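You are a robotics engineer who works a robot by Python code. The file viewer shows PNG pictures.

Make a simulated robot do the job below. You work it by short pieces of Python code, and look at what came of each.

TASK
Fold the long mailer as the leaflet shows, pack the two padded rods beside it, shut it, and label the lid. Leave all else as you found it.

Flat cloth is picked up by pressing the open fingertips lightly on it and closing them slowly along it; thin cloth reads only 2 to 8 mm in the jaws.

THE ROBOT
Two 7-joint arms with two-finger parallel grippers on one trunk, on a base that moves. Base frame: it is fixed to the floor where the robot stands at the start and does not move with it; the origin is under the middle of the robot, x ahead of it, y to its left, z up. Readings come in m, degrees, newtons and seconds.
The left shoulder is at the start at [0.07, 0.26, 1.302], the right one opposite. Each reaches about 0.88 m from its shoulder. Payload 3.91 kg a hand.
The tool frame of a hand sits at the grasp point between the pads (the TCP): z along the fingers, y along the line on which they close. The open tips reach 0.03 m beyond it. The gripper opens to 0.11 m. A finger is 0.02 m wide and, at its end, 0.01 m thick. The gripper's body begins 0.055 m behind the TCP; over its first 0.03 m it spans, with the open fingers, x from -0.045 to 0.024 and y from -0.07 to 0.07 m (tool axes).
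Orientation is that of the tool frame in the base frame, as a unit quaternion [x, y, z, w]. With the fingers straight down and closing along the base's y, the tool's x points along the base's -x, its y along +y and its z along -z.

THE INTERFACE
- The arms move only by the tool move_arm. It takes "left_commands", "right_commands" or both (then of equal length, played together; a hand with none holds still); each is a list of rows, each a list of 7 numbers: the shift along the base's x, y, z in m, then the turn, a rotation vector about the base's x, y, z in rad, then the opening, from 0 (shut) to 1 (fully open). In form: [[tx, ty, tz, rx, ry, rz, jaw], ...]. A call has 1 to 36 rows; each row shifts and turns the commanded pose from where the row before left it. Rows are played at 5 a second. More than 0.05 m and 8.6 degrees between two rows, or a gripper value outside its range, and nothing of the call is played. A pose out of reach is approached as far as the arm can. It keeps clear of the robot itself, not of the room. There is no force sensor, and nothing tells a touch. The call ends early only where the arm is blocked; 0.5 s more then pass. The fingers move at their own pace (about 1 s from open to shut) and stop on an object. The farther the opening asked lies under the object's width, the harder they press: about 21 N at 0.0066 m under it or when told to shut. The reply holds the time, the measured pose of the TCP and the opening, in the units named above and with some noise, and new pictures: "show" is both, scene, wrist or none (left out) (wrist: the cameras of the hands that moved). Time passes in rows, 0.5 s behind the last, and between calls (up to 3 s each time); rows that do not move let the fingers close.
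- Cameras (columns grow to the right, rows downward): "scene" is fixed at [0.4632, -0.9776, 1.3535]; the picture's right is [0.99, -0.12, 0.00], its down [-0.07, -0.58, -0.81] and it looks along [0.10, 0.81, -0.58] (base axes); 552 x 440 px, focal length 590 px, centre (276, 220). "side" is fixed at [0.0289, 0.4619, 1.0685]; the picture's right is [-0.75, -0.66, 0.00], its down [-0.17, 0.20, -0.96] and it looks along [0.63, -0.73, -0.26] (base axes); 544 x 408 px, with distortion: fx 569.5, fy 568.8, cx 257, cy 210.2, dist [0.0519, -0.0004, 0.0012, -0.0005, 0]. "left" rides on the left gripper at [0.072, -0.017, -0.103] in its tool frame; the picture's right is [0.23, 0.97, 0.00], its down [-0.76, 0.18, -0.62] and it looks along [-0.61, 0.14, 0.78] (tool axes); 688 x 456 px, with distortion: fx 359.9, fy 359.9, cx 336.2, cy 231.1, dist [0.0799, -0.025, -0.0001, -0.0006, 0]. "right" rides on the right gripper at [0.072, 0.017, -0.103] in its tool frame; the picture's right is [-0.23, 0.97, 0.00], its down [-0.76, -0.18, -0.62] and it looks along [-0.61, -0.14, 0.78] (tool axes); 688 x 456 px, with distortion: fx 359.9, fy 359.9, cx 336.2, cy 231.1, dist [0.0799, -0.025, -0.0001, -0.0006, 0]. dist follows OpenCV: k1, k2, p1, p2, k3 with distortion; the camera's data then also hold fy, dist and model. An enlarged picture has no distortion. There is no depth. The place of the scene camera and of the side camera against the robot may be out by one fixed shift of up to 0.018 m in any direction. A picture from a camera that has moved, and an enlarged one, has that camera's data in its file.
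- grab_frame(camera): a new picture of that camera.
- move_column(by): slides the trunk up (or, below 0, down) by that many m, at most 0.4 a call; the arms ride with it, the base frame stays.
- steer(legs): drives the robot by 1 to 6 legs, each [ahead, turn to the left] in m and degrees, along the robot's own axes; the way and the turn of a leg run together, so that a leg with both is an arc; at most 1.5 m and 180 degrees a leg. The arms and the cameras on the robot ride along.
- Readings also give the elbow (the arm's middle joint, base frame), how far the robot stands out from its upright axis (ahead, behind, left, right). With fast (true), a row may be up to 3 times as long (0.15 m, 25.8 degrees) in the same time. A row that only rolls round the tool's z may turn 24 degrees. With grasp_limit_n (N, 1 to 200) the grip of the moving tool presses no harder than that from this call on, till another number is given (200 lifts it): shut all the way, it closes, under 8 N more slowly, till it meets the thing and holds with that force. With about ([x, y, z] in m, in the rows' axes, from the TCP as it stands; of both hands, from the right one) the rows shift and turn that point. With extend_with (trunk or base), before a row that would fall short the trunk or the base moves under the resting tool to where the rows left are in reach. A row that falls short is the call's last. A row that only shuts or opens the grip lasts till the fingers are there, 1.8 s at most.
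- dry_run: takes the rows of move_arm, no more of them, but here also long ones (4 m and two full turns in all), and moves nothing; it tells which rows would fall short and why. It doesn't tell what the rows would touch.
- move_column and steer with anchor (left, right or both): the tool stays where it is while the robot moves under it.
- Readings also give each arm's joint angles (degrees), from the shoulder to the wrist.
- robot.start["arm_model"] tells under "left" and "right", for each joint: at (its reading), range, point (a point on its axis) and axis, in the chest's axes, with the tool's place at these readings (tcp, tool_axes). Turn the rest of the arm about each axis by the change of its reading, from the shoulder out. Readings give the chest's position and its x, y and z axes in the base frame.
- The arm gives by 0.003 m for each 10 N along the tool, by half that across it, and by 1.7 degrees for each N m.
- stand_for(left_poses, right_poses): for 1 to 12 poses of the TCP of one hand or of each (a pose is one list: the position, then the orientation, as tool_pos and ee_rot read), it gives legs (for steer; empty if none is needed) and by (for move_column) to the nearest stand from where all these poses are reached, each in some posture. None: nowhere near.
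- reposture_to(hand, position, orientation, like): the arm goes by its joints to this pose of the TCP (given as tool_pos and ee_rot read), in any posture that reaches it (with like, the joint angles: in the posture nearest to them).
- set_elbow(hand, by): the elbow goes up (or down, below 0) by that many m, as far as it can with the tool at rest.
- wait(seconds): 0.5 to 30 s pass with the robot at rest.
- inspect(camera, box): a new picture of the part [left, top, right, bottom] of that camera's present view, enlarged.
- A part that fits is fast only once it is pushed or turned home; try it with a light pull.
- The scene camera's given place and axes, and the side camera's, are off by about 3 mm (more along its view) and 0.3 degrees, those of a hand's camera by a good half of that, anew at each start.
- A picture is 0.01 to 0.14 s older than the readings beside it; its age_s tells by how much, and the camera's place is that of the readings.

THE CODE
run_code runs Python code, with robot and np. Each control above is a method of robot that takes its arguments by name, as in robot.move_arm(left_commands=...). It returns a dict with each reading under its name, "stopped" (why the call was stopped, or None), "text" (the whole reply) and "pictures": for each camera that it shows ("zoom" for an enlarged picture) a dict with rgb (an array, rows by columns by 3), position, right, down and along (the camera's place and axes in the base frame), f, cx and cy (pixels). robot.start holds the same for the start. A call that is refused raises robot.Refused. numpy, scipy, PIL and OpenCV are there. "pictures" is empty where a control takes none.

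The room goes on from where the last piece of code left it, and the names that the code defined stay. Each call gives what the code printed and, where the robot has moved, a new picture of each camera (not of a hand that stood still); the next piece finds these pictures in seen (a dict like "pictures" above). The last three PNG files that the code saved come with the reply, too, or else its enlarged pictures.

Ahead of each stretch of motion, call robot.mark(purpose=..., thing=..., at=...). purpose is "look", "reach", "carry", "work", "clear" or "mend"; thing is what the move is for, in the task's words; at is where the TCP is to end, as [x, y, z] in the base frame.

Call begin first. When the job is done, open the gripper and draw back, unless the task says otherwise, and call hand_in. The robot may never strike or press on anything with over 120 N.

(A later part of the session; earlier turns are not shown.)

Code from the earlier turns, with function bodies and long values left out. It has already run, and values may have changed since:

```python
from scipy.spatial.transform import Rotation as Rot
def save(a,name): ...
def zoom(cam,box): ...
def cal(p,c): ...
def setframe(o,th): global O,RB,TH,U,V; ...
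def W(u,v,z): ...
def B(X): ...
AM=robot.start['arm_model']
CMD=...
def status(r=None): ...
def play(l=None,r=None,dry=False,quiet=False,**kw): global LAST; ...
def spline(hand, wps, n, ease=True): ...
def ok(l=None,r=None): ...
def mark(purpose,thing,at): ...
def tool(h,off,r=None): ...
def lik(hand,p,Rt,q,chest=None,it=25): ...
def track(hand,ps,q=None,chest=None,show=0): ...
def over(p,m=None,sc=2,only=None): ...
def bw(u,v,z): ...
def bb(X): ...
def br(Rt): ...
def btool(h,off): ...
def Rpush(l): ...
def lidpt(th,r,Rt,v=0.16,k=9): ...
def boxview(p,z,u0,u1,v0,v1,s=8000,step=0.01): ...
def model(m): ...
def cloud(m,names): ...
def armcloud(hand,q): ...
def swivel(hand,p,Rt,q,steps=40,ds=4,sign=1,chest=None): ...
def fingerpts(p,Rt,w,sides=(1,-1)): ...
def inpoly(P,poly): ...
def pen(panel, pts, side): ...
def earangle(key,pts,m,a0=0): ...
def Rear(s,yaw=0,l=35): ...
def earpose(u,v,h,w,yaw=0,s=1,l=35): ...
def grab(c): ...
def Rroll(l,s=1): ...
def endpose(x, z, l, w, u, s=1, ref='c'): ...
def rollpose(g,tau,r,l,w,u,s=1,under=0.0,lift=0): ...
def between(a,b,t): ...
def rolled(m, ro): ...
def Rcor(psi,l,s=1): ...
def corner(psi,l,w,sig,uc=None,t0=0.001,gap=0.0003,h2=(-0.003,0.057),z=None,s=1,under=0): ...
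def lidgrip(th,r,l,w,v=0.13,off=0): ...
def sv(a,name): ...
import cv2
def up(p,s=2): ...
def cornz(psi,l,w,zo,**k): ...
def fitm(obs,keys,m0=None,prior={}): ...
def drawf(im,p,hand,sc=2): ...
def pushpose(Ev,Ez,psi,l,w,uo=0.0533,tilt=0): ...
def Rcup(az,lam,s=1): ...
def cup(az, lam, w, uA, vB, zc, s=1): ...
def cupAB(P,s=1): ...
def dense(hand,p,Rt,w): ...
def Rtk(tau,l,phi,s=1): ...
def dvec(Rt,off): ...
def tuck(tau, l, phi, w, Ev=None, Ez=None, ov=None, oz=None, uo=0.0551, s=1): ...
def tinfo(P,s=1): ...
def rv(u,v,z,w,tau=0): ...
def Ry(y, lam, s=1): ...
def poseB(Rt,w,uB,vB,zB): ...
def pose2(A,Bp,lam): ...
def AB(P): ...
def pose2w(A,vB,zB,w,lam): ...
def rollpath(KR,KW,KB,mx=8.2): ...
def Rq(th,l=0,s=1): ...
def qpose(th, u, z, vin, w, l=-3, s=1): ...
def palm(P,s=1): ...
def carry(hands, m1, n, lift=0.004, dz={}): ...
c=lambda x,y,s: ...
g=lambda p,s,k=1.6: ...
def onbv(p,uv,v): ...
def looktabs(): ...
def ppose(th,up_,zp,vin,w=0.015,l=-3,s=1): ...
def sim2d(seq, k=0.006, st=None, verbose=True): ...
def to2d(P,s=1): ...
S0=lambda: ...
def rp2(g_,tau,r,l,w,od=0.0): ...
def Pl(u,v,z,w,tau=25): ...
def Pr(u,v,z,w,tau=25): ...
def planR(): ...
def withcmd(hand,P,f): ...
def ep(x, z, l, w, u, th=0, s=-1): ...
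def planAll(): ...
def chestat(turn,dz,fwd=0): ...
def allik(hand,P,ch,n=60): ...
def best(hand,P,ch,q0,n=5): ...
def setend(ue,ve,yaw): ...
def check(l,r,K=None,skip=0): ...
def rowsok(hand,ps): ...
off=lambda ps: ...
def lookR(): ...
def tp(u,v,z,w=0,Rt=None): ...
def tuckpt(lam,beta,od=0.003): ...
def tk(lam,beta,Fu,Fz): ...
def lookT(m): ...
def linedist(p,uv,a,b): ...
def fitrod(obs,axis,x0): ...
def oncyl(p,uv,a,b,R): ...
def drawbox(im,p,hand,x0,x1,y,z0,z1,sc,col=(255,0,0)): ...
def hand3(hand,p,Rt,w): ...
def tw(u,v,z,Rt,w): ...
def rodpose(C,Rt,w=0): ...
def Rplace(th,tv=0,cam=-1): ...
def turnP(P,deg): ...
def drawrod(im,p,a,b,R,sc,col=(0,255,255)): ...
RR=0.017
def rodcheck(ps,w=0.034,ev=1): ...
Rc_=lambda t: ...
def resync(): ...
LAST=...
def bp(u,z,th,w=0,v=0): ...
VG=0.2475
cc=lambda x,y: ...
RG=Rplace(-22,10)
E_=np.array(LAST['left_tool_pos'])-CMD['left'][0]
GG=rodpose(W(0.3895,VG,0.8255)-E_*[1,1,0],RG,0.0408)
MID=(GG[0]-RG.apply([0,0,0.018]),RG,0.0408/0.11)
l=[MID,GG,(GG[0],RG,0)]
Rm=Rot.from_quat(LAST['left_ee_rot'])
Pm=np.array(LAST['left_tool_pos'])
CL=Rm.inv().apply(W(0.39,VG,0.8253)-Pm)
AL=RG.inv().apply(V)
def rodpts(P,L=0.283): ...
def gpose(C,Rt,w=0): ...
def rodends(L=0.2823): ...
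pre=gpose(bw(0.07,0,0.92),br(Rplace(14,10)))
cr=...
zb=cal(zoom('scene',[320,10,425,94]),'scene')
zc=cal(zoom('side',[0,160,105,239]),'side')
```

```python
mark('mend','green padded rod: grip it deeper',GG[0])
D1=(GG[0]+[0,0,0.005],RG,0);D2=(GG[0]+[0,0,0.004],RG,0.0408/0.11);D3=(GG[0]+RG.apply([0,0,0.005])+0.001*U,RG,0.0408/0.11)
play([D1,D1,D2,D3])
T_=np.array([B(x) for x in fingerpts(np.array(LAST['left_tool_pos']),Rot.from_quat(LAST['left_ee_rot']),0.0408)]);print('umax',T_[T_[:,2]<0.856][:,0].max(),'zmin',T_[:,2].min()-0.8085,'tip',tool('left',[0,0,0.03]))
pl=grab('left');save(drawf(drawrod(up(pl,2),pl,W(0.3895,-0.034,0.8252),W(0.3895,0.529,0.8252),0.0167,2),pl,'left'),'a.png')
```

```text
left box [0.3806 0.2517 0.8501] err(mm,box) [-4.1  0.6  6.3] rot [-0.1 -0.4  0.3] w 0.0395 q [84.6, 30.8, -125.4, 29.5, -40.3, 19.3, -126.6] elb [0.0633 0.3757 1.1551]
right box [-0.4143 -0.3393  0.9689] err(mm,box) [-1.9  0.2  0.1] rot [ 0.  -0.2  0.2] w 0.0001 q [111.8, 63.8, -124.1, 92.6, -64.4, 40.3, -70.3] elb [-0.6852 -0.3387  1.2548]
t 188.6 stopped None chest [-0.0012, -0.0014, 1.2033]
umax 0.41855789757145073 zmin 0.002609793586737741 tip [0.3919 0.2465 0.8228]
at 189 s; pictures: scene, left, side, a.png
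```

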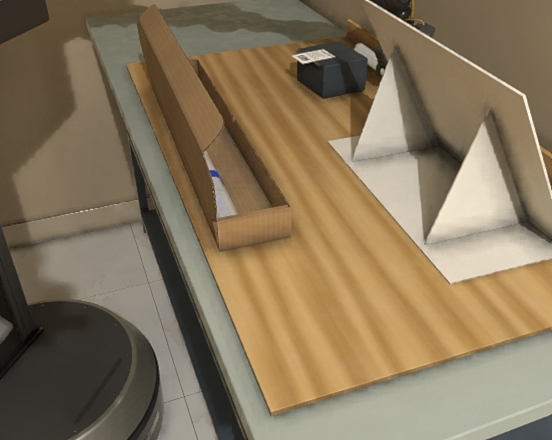

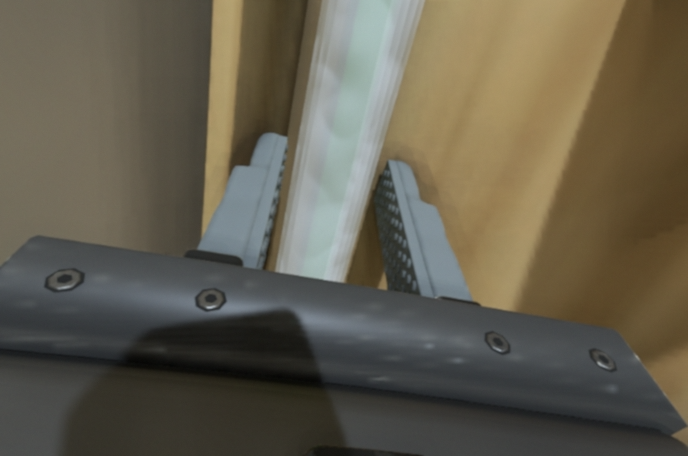

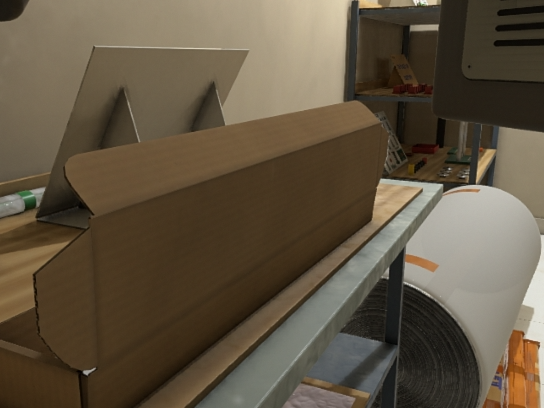

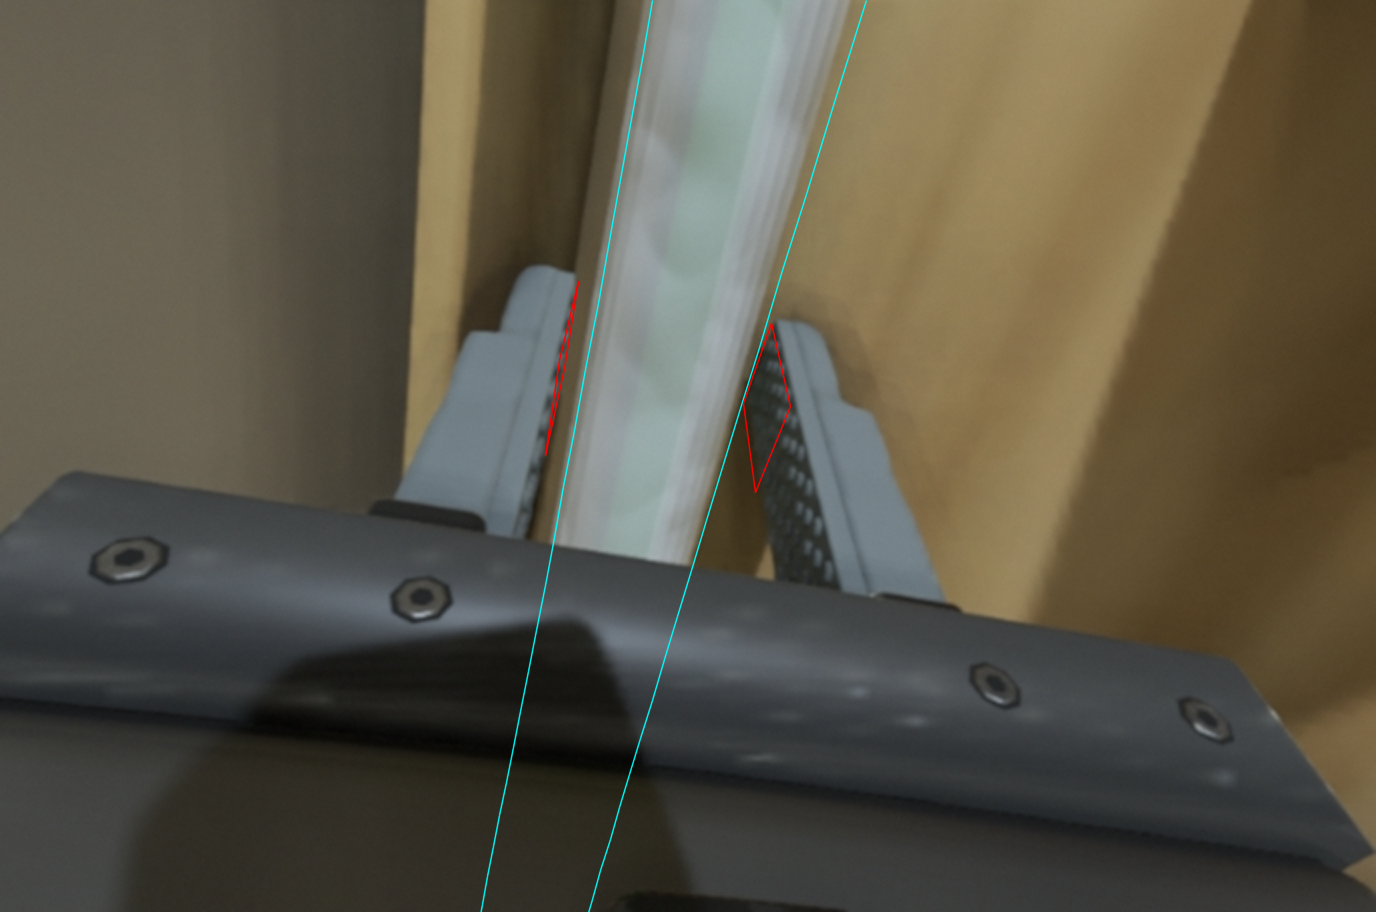

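```python
import inspect as _i
import linecache
status()
pl=grab('left');ps_=grab('scene');pd=grab('side')
save(pl['rgb'],'l.png');save(cv2.resize(ps_['rgb'],None,fx=2,fy=2,interpolation=cv2.INTER_CUBIC),'s.png');save(cv2.resize(pd['rgb'],None,fx=2,fy=2,interpolation=cv2.INTER_CUBIC),'d.png')
```

```text
left box [0.3806 0.2517 0.8501] err(mm,box) [-4.1  0.6  6.3] rot [-0.1 -0.4  0.3] w 0.0395 q [84.6, 30.8, -125.4, 29.5, -40.3, 19.3, -126.6] elb [0.0633 0.3757 1.1551]
right box [-0.4143 -0.3393  0.9689] err(mm,box) [-1.9  0.2  0.1] rot [ 0.  -0.2  0.2] w 0.0001 q [111.8, 63.8, -124.1, 92.6, -64.4, 40.3, -70.3] elb [-0.6852 -0.3387  1.2548]
t 188.6 stopped None chest [-0.0012, -0.0014, 1.2033]
at 189 s; pictures: l.png, s.png, d.png
```

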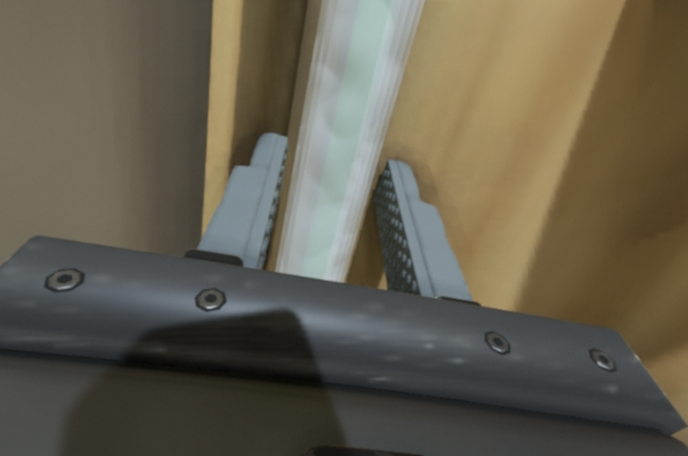

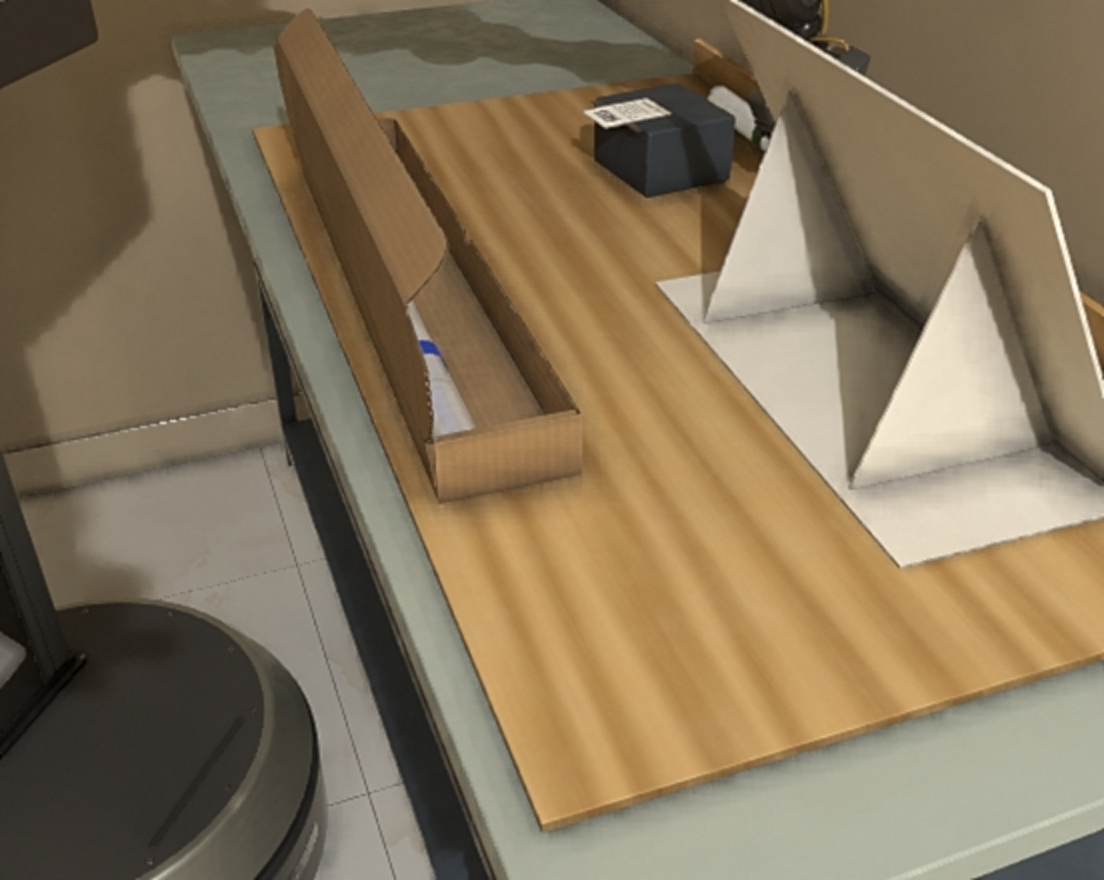

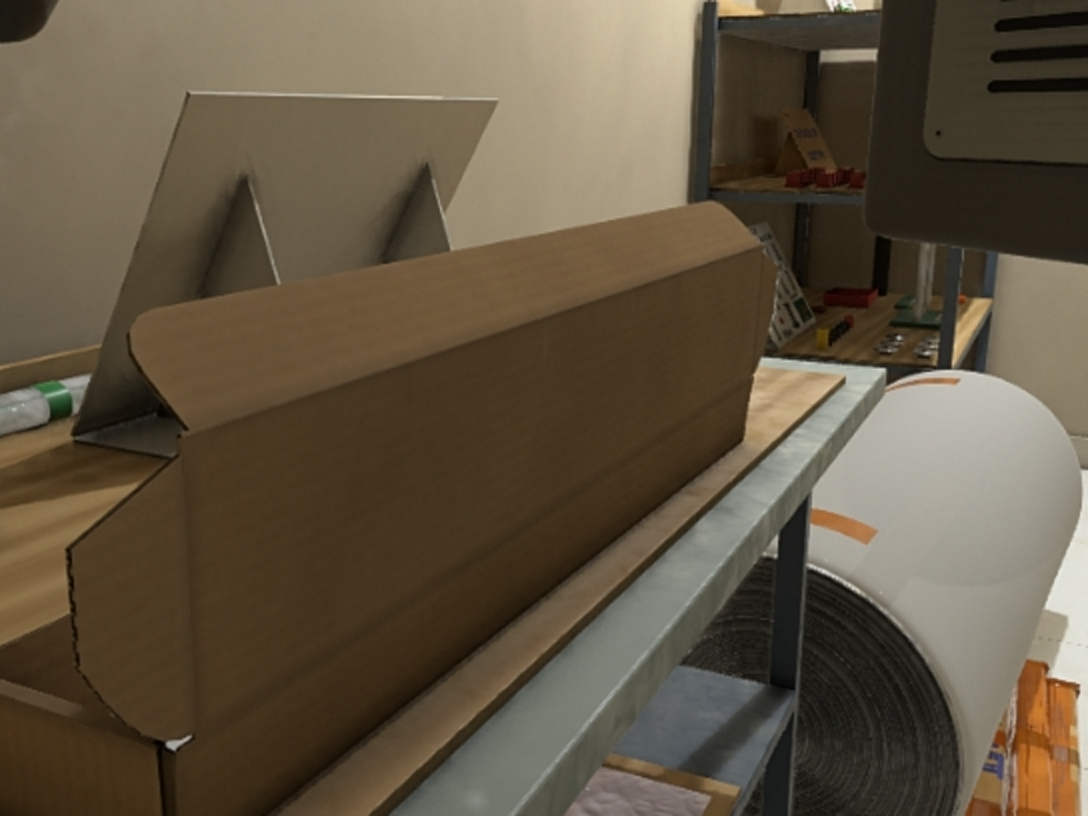

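```python
print(AM['left']['range'])
q0=np.array(LAST['left_joint angles'])
for ur in(0.3895,0.38,0.37):
  for th,tv in((-22,10),(-18,10),(-14,10),(-18,5),(-14,5),(-18,0),(-10,10)):
    Rt=Rplace(th,tv);GD=0.0075;P=rodpose(W(ur,VG,0.8253),Rt,0.040)
    T_=np.array([B(x) for x in fingerpts(P[0],P[1],0.040)]);q,e=lik('left',P[0],P[1],q0,None,60)
    print(ur,th,tv,'umax %.4f zmin %.4f'%(T_[T_[:,2]<0.856][:,0].max(),T_[:,2].min()-0.8085),np.round(q),round(e,4))
T_=np.array([B(x) for x in fingerpts(np.array(LAST['left_tool_pos']),Rot.from_quat(LAST['left_ee_rot']),0.0395)]);print('now umax',T_[T_[:,2]<0.856][:,0].max(),'zmin',T_[:,2].min()-0.8085)
zl=zoom('left',[200,90,470,270]);save(g(zl,1.6,1.5),'a.png')
```

```text
[[-66.0, 170.0], [-23.0, 147.0], [-147.0, 147.0], [2.0, 144.0], [-84.0, 84.0], [-115.0, 115.0], [-172.0, 172.0]]
0.3895 -22 10 umax 0.4187 zmin -0.0014 [  84.   30. -126.   28.  -40.   20. -127.] 0.0001
0.3895 -18 10 umax 0.4191 zmin 0.0001 [  80.   23. -140.   12.  -35.   40. -119.] 0.0
0.3895 -14 10 umax 0.4207 zmin 0.0017 [  80.   23. -142.   11.  -35.   46. -118.] 0.0159
0.3895 -18 5 umax 0.4189 zmin 0.0008 [  80.   21. -143.   11.  -39.   40. -119.] 0.0089
0.3895 -14 5 umax 0.4204 zmin 0.0024 [  81.   21. -142.   11.  -40.   44. -119.] 0.0236
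0.3895 -18 0 umax 0.4186 zmin 0.0016 [  81.   19. -143.   11.  -44.   38. -119.] 0.018
0.3895 -10 10 umax 0.4223 zmin 0.0033 [  81.   23. -141.   11.  -36.   50. -118.] 0.0311
0.38 -22 10 umax 0.4092 zmin -0.0014 [  85.   33. -123.   36.  -41.   15. -126.] 0.0
0.38 -18 10 umax 0.4096 zmin 0.0001 [  83.   28. -129.   22.  -42.   28. -127.] 0.0
0.38 -14 10 umax 0.4112 zmin 0.0017 [  83.   25. -146.   18.  -31.   44. -112.] 0.0018
0.38 -18 5 umax 0.4094 zmin 0.0008 [  81.   22. -140.   14.  -42.   36. -121.] 0.0001
0.38 -14 5 umax 0.4109 zmin 0.0024 [  81.   21. -143.   12.  -41.   43. -119.] 0.0148
0.38 -18 0 umax 0.4091 zmin 0.0016 [  81.   19. -145.   12.  -44.   37. -119.] 0.0092
0.38 -10 10 umax 0.4128 zmin 0.0033 [  81.   23. -141.   11.  -38.   49. -119.] 0.0227
0.37 -22 10 umax 0.3992 zmin -0.0014 [  86.   36. -121.   42.  -42.   11. -126.] 0.0001
0.37 -18 10 umax 0.3996 zmin 0.0001 [  86.   32. -125.   32.  -43.   21. -126.] 0.0
0.37 -14 10 umax 0.4012 zmin 0.0017 [  82.   25. -135.   16.  -42.   38. -124.] 0.0
0.37 -18 5 umax 0.3994 zmin 0.0008 [  85.   27. -130.   26.  -47.   24. -126.] 0.0
0.37 -14 5 umax 0.4009 zmin 0.0024 [  83.   22. -144.   16.  -41.   41. -118.] 0.0054
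0.37 -18 0 umax 0.3991 zmin 0.0016 [  82.   20. -141.   15.  -47.   33. -121.] 0.0
0.37 -10 10 umax 0.4028 zmin 0.0033 [  81.   23. -139.   12.  -40.   47. -121.] 0.0146
now umax 0.41795699854826507 zmin 0.0028576008330885028
at 189 s; pictures: a.png
```

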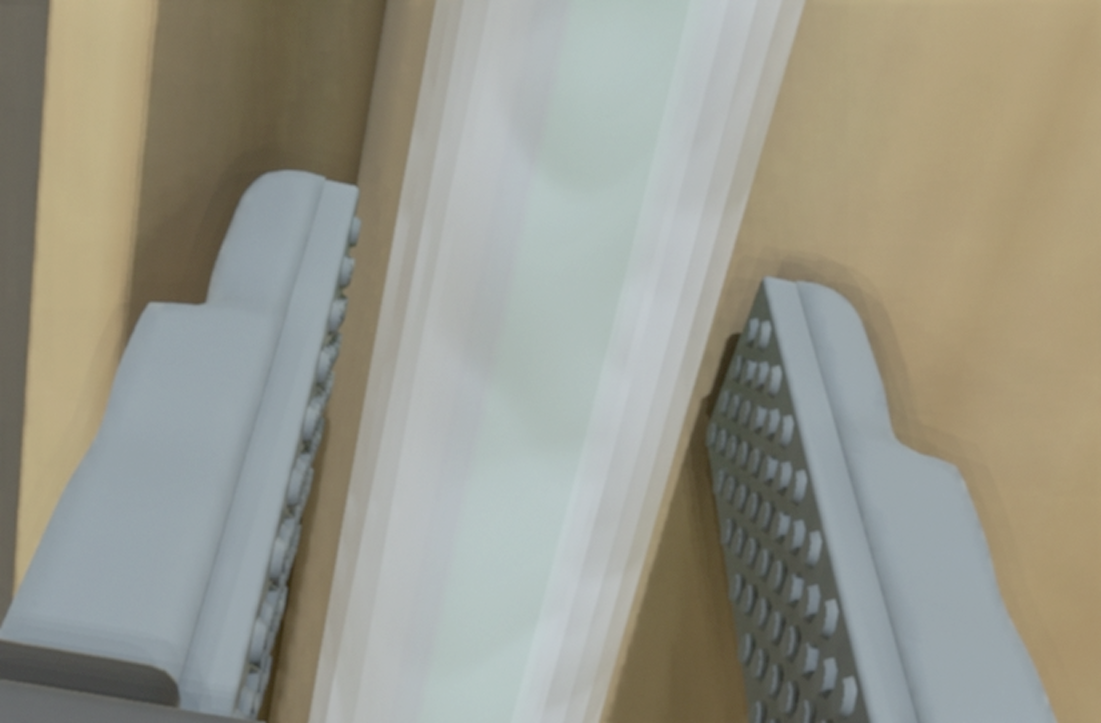

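```python
print('CL',CL,'E_',np.round(RB.inv().apply(E_)*1000,1))
print('cmd tip',B(CMD['left'][0]+CMD['left'][1].apply([0,0,0.03])))
RG2=Rplace(-19,10);GD=0.0075
G2=rodpose(W(0.3895,VG,0.8253)-E_,RG2,0.0408);print('new cmd tip',B(G2[0]+RG2.apply([0,0,0.03])))
l=[G2,(G2[0],RG2,0)];print(track('left',l,show=1)[:3]);ok(l)
```

```text
CL [-0.0006  0.0005  0.0283] E_ [-1.6 -0.2  0.9]
cmd tip [0.3958 0.246  0.8164]
new cmd tip [0.3935 0.2464 0.8174]
1 [  80.   24. -137.   13.  -37.   37. -122.] 0.0001 elb [0.05 0.34 1.12] stand 0.105
2 [  80.   24. -137.   13.  -37.   37. -122.] 0.0001 elb [0.05 0.34 1.12] stand 0.105
(np.float64(5.867521794602115e-05), 999, np.float64(17.79193108349128))
2 rows: every row is in reach
at 189 s; pictures: scene, side
```

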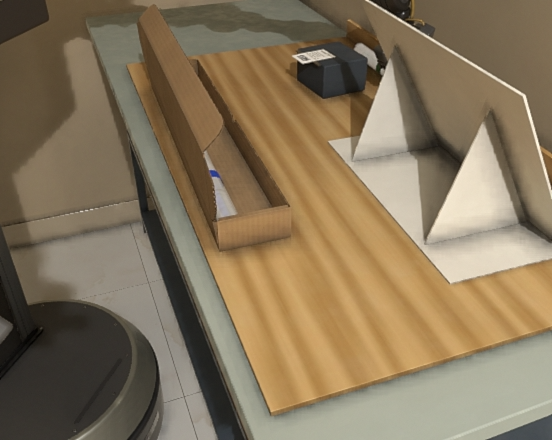

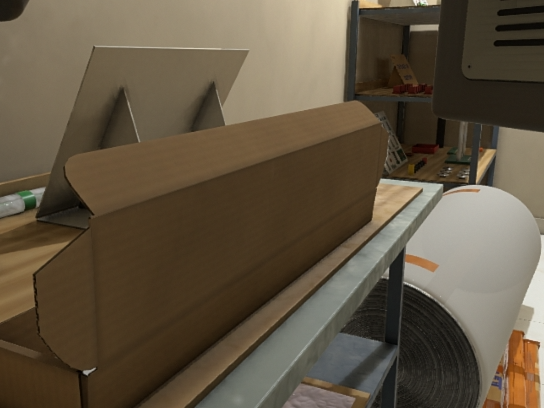

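```python
RG2=Rplace(-20,10);GD=0.0075
G2=rodpose(W(0.3885,VG,0.8253)-E_,RG2,0.0408)
l=[G2,(G2[0],RG2,0)]
if ok(l):
    mark('mend','green padded rod: grip it deeper',G2[0]);play(l)
    Rm=Rot.from_quat(LAST['left_ee_rot']);Pm=np.array(LAST['left_tool_pos']);print('tip',tool('left',[0,0,0.03]),'CL',Rm.inv().apply(W(0.3895,VG,0.8253)-Pm))
    pl=grab('left');save(drawf(drawrod(up(pl,2),pl,W(0.3895,-0.034,0.8252),W(0.3895,0.529,0.8252),0.0167,2),pl,'left'),'a.png')
```

```text
2 rows: every row is in reach
left box [0.3819 0.2521 0.8491] err(mm,box) [-0.6  0.5  3.8] rot [-0.1 -0.5  0.3] w 0.0353 q [83.9, 28.7, -127.5, 24.6, -40.9, 24.4, -126.5] elb [0.0604 0.3643 1.1459]
right box [-0.412  -0.3404  0.9689] err(mm,box) [ 0.4 -0.9  0.1] rot [ 0.1 -0.1  0.2] w 0.0001 q [111.8, 63.8, -124.1, 92.6, -64.5, 40.3, -70.3] elb [-0.6852 -0.3387  1.2548]
t 189.4 stopped None chest [-0.0015, -0.0001, 1.2023]
tip [0.3923 0.2469 0.8214] CL [0.0002 0.0013 0.0254]
at 189 s; pictures: scene, left, side, a.png
```

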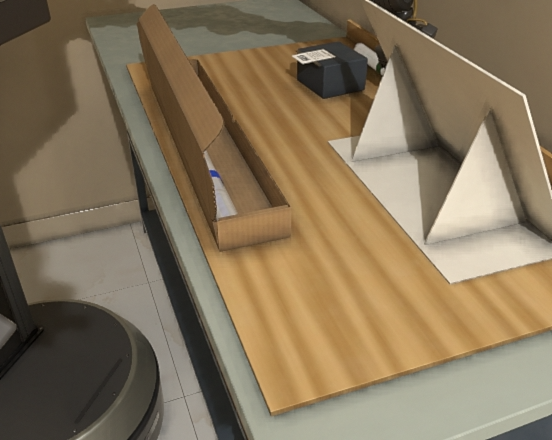

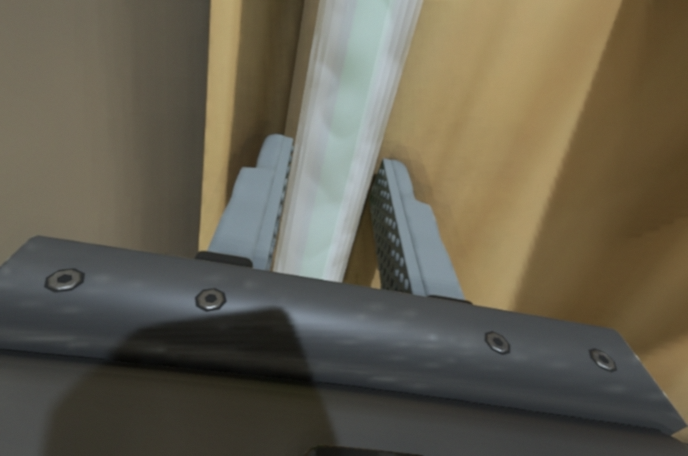

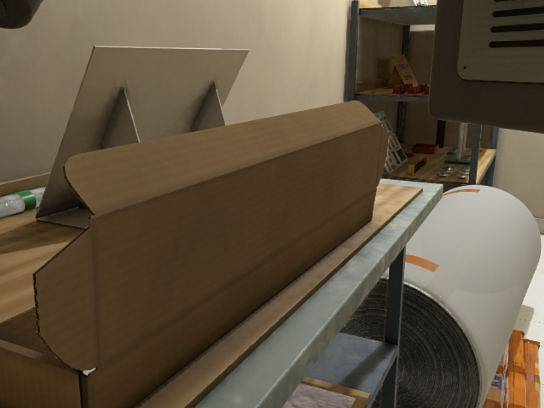

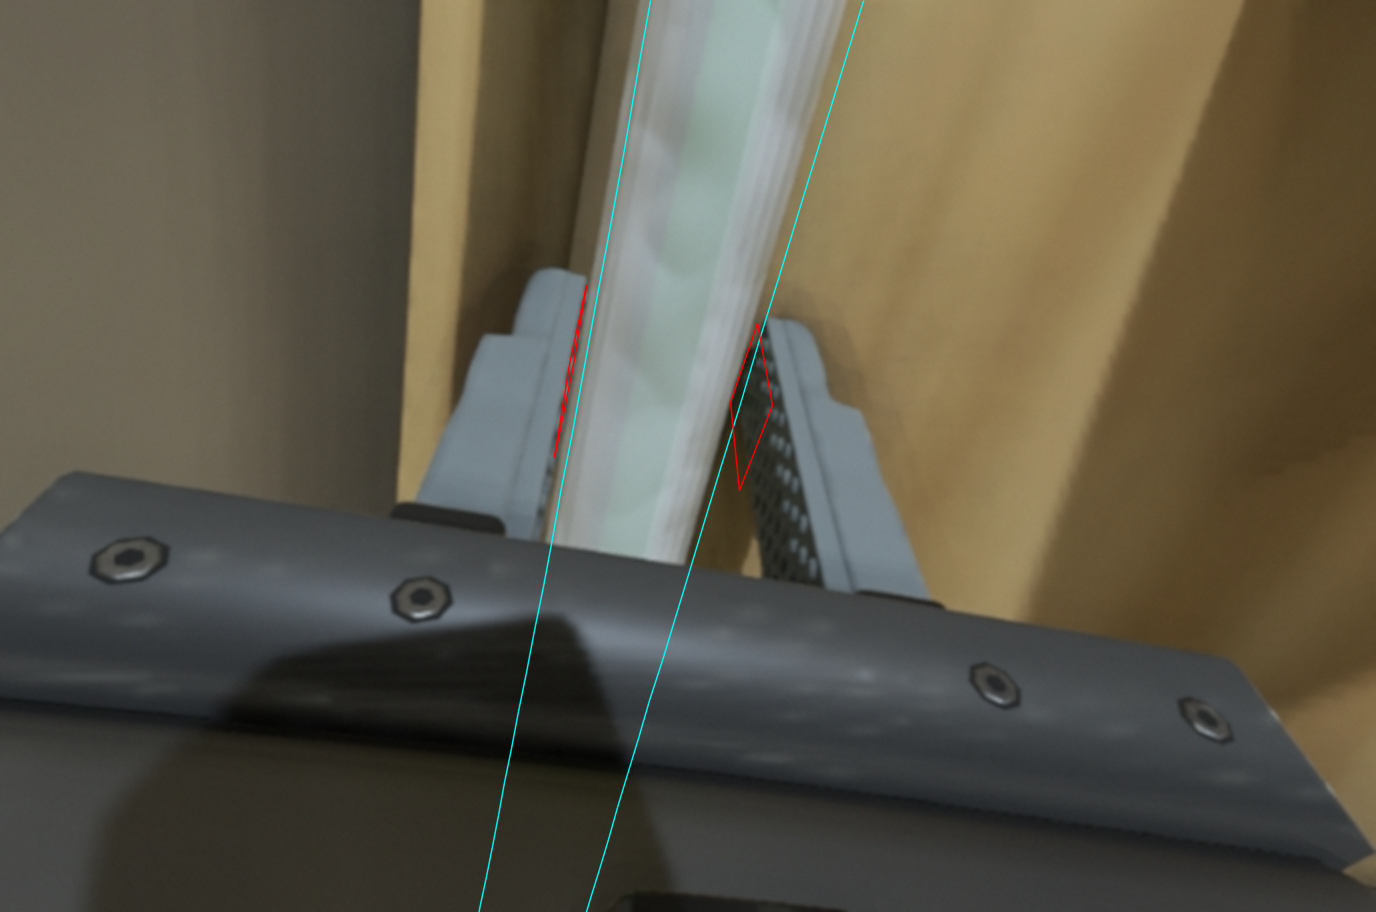

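```python
o=robot.grab_frame(camera='left');print(o['text'][:600]);print([k for k in o])
pl=o['pictures']['left']
zl=zoom('left',[200,90,470,270]);save(g(zl,1.6,1.5),'a.png')
```

```text
taken
['stopped', 'text', 'taken', 'pictures']
at 189 s; pictures: a.png
```

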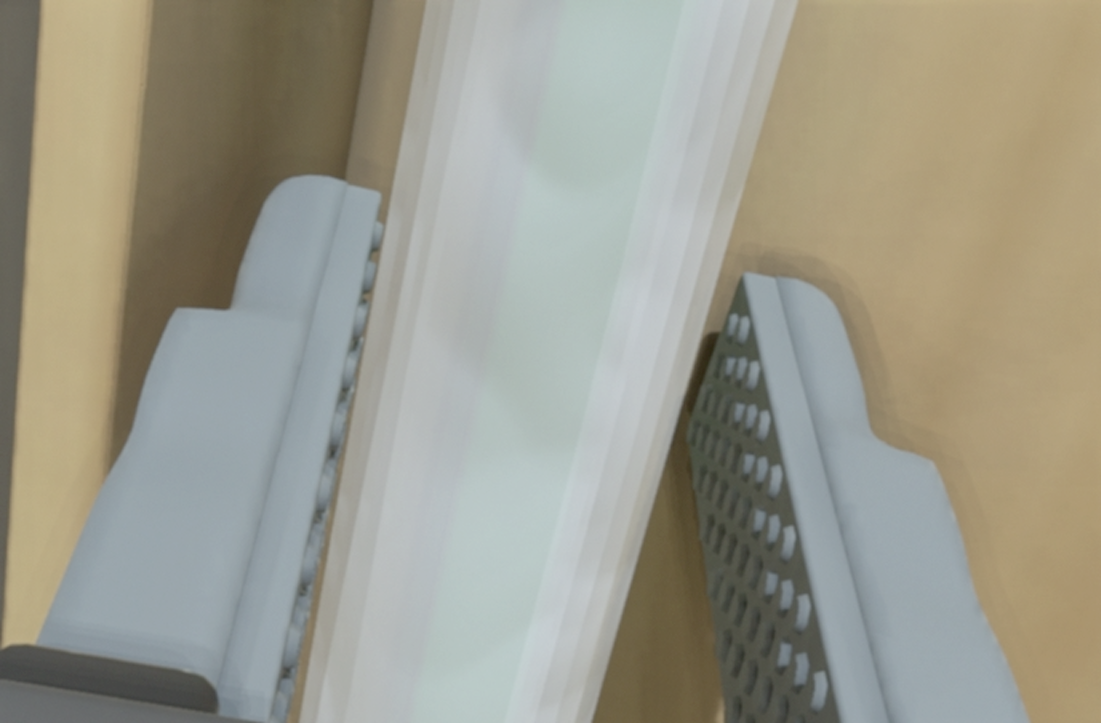

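```python
CL=Rm.inv().apply(W(0.3905,VG,0.8253)-Pm);CL[1]=0;AL=RG2.inv().apply(V);print(CL,AL)
z0=zl
L1=gpose(W(0.386,VG,0.842),RG2)
mark('carry','green padded rod',bw(0.018,0,0.85));play([L1])
pl=grab('left');zb=cal(zoom('scene',[320,10,425,94]),'scene');zc=cal(zoom('side',[0,160,105,239]),'side')
save(np.hstack([drawrod(up(zb,1.5),zb,*rodends(),RR,1.5)[:615],drawrod(up(zc,1.5),zc,*rodends(),RR,1.5)[:615]]),'a.png')
zl=zoom('left',[200,90,470,270]);save(g(zl,1.6,1.5),'b.png')
```

```text
[0.0002 0.     0.0257] [-0.9848 -0.     -0.1736]
left box [0.3752 0.2521 0.8671] err(mm,box) [-2.2 -0.   1.3] rot [ 0.1 -0.2  0.2] w 0.033 q [87.7, 32.3, -124.6, 33.1, -44.2, 19.1, -127.3] elb [0.0653 0.3853 1.1719]
right box [-0.4131 -0.3392  0.9687] err(mm,box) [-0.8  0.3 -0.1] rot [0.1 0.  0.3] w 0.0001 q [111.9, 63.8, -124.1, 92.6, -64.5, 40.3, -70.3] elb [-0.6852 -0.3387  1.2548]
t 190.3 stopped None chest [0.0018, -0.0002, 1.2026]
at 190 s; pictures: scene, left, side, a.png, b.png
```

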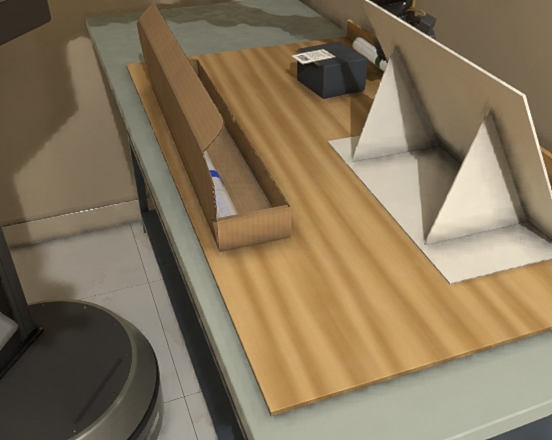

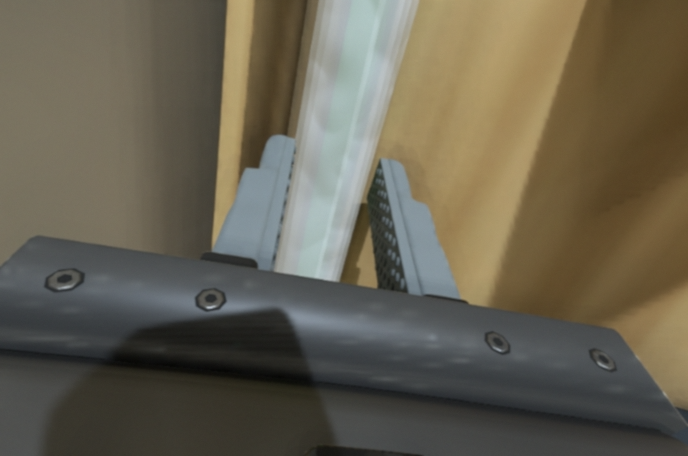

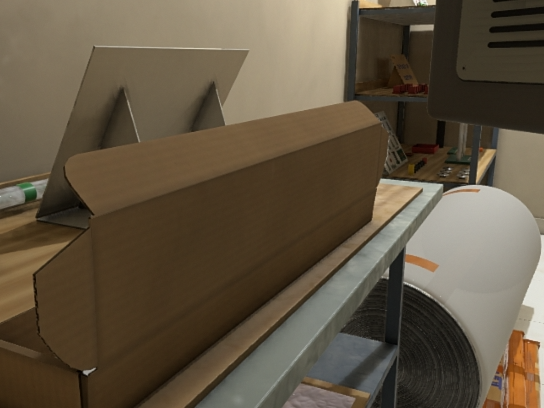

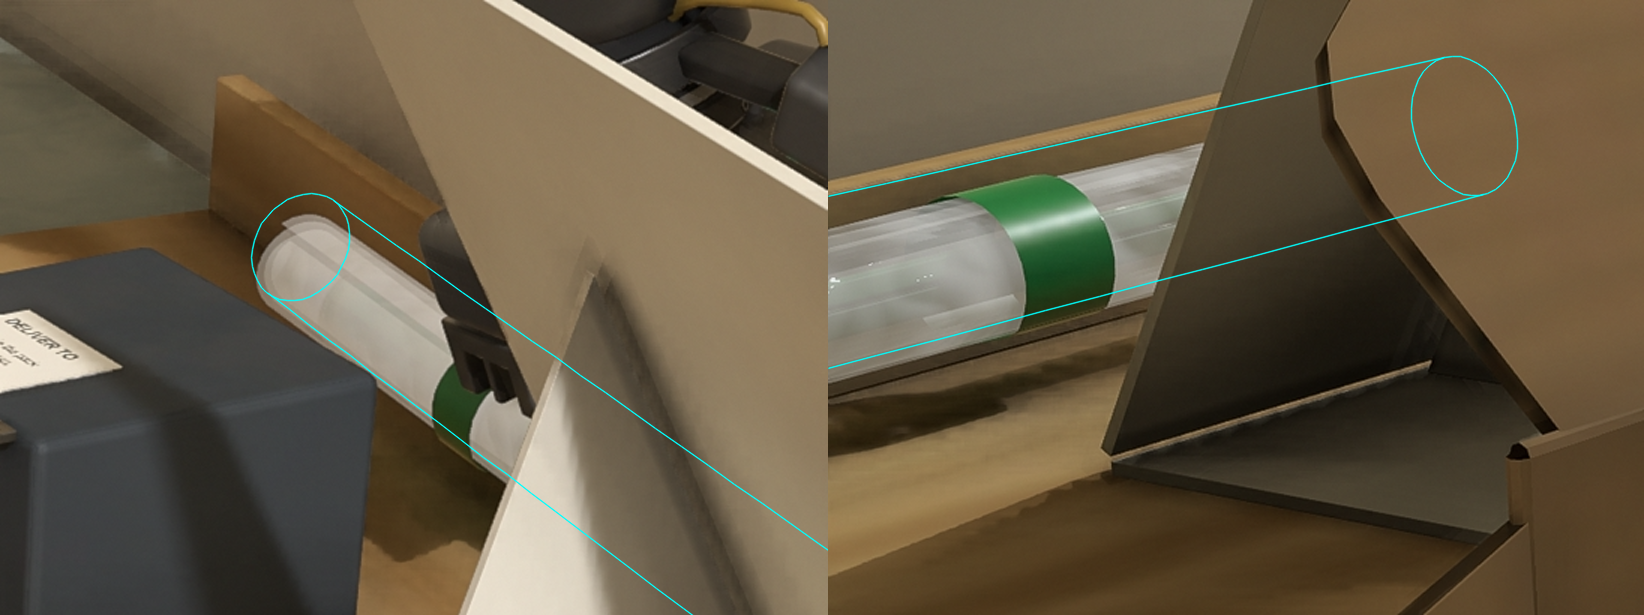

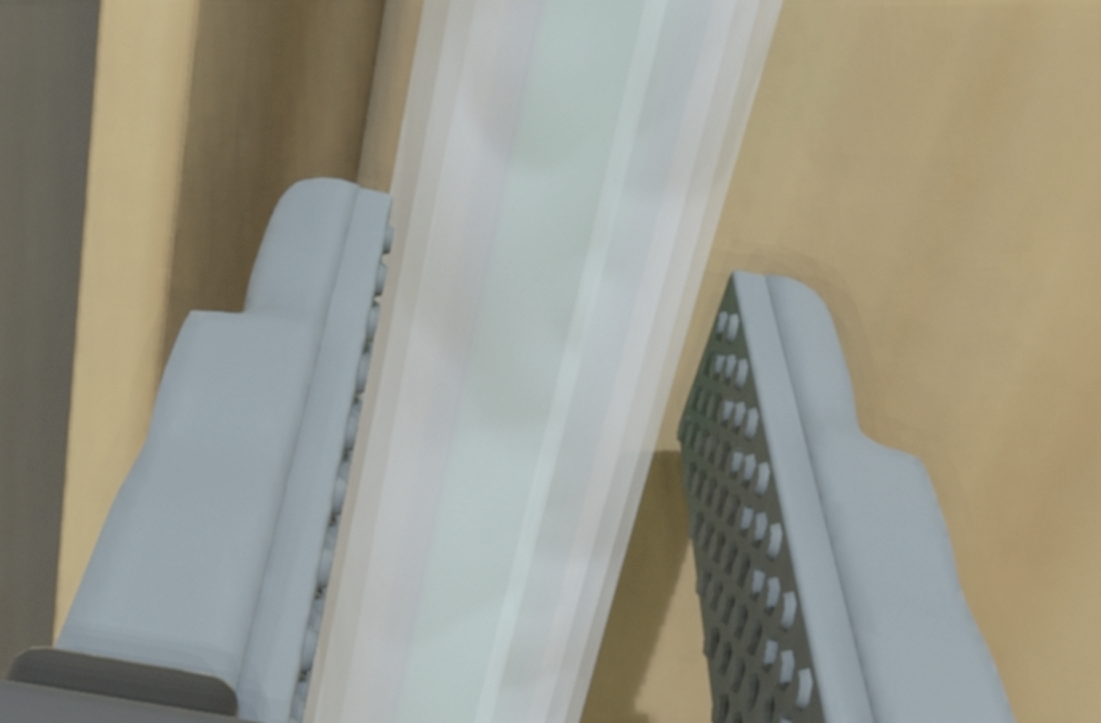

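```python
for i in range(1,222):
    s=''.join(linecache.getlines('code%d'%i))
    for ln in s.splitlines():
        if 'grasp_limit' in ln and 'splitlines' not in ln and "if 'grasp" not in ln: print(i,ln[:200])
Rm=Rot.from_quat(LAST['left_ee_rot']);Pm=np.array(LAST['left_tool_pos'])
ims=[]
for d in(0,0.004,0.007):
    a=Pm+Rm.apply(CL+[0,0,d]-0.2823*AL);b=Pm+Rm.apply(CL+[0,0,d]+0.2823*AL)
    ims.append(np.vstack([drawrod(up(zb,1),zb,a,b,RR,1)[:400,:540],drawrod(up(zc,1),zc,a,b,RR,1)[:400,:540]]))
save(np.hstack(ims),'a.png')
```

```text
at 190 s; pictures: a.png
```

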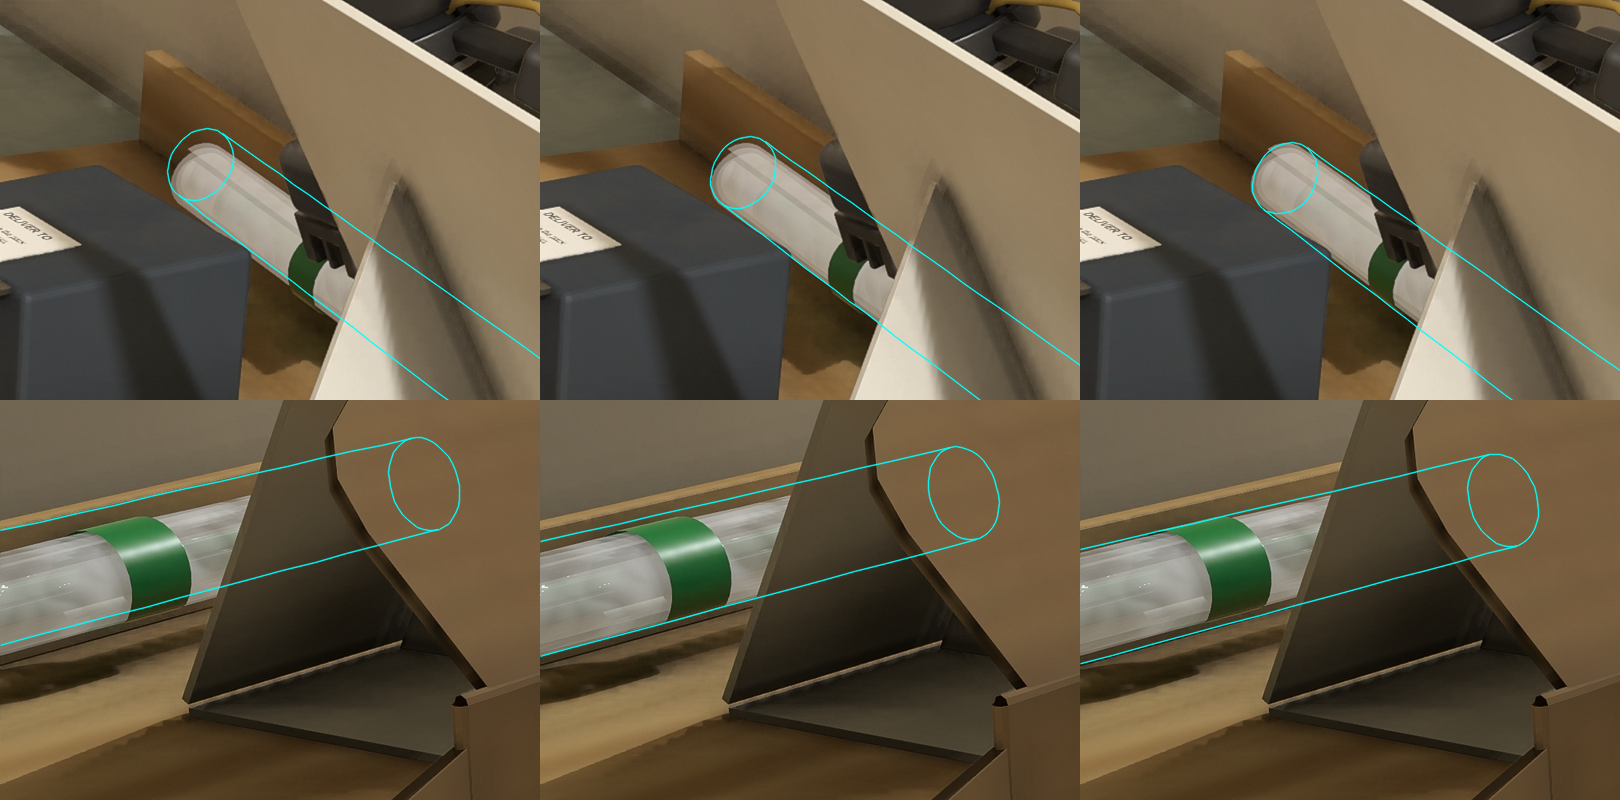

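```python
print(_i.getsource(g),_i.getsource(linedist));print(z0['rgb'].shape)
def edges(p,rows):
    im=cv2.GaussianBlur(p['rgb'].astype(float),(0,0),1.0);s=(im[...,0]-im[...,2])/im.sum(2)*3;out=[]
    for y in rows:
        r=s[y];xc=int(380-0.24*y);d=np.gradient(r)
        a=np.arange(xc-150,xc-50);b=np.arange(xc+50,xc+150)
        out.append((y,a[np.argmin(d[a])],b[np.argmax(d[b])]))
    return out
rows=[3,30,60,90,105]
e0=edges(z0,rows);e1=edges(zl,rows);print(e0,e1)
def redge(p,rows):
    im=cv2.GaussianBlur(p['rgb'].astype(float),(0,0),1.0);s=(im[...,0]-im[...,2])/im.sum(2)*3;out=[]
    for y in rows:
        d=np.gradient(s[y]);xc=int(490-0.28*y);b=np.arange(xc-20,xc+20);out.append((y,b[np.argmax(d[b])]))
    return out
print(redge(z0,[140,330,380,440]),redge(zl,[140,330,380,440]))
save(np.hstack([z0['rgb'],zl['rgb']]),'a.png')
```

```text
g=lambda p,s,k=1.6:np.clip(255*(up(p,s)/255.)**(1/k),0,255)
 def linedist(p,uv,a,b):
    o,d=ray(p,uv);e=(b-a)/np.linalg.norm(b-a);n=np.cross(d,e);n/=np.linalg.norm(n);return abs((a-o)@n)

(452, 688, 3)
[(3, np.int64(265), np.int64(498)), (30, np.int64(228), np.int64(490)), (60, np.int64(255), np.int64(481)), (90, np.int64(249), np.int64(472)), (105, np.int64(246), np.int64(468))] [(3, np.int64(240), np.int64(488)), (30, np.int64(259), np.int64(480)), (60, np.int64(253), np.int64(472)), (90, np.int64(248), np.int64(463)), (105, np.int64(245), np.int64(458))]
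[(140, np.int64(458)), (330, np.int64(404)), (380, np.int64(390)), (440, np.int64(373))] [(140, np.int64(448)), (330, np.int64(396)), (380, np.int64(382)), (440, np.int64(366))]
at 190 s; pictures: a.png
```

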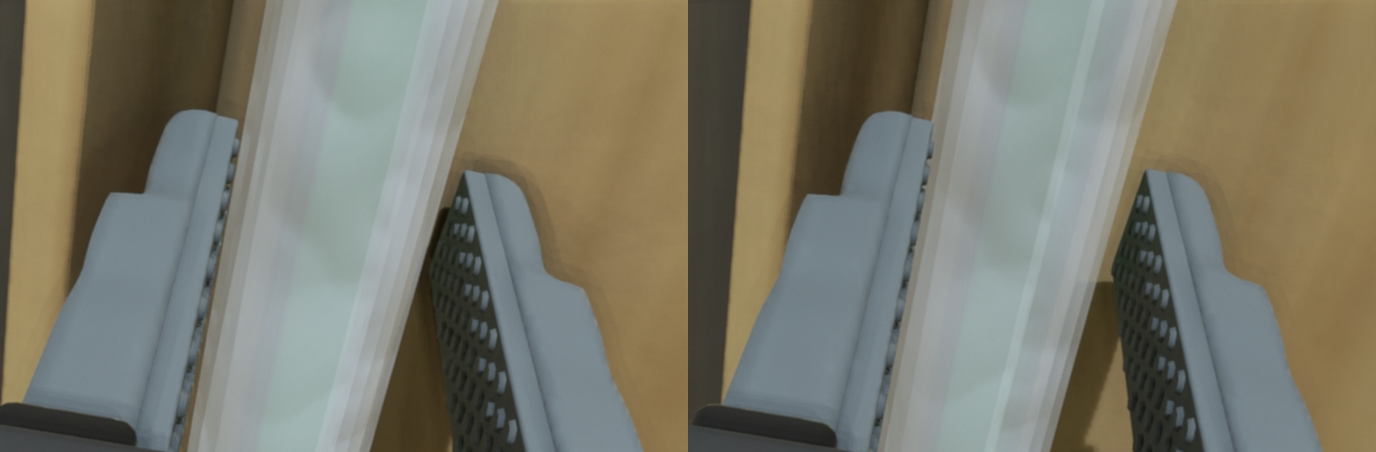

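```python
z1=zoom('left',[200,90,470,270]);zc1=cal(zoom('side',[0,160,105,239]),'side')
LAST=robot.wait(seconds=1.5);status()
z2=zoom('left',[200,90,470,270]);zc2=cal(zoom('side',[0,160,105,239]),'side')
for z in(zl,z1,z2): print(redge(z,[3,60,140,330,380,440]))
def gcen(p):
    im=p['rgb'].astype(float);m=(im[...,1]>im[...,0]*1.5)&(im[...,1]>im[...,2]*1.3)&(im[...,1]>30);ys,xs=np.nonzero(m);return xs.mean().round(2),ys.mean().round(2),len(xs)
print(gcen(zc),gcen(zc1),gcen(zc2))
save(np.hstack([z1['rgb'],z2['rgb']]),'a.png')
```

```text
left box [0.375  0.2525 0.8672] err(mm,box) [-2.3  0.3  1.4] rot [ 0.  -0.4  0.3] w 0.0326 q [87.7, 32.3, -124.6, 33.1, -44.2, 19.1, -127.3] elb [0.0653 0.3853 1.1719]
right box [-0.4132 -0.3388  0.969 ] err(mm,box) [-0.9  0.7  0.2] rot [ 0.1 -0.1  0.2] w 0.0001 q [111.8, 63.8, -124.1, 92.6, -64.5, 40.3, -70.3] elb [-0.6852 -0.3387  1.2548]
t 191.8 stopped None chest [0.0015, 0.0002, 1.2027]
[(3, np.int64(488)), (60, np.int64(472)), (140, np.int64(448)), (330, np.int64(396)), (380, np.int64(382)), (440, np.int64(366))]
[(3, np.int64(488)), (60, np.int64(472)), (140, np.int64(448)), (330, np.int64(396)), (380, np.int64(382)), (440, np.int64(365))]
[(3, np.int64(488)), (60, np.int64(472)), (140, np.int64(448)), (330, np.int64(396)), (380, np.int64(382)), (440, np.int64(366))]
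(np.float64(149.24), np.float64(160.35), 4104) (np.float64(149.19), np.float64(160.16), 4083) (np.float64(148.7), np.float64(161.42), 4102)
at 192 s; pictures: scene, side, a.png
```

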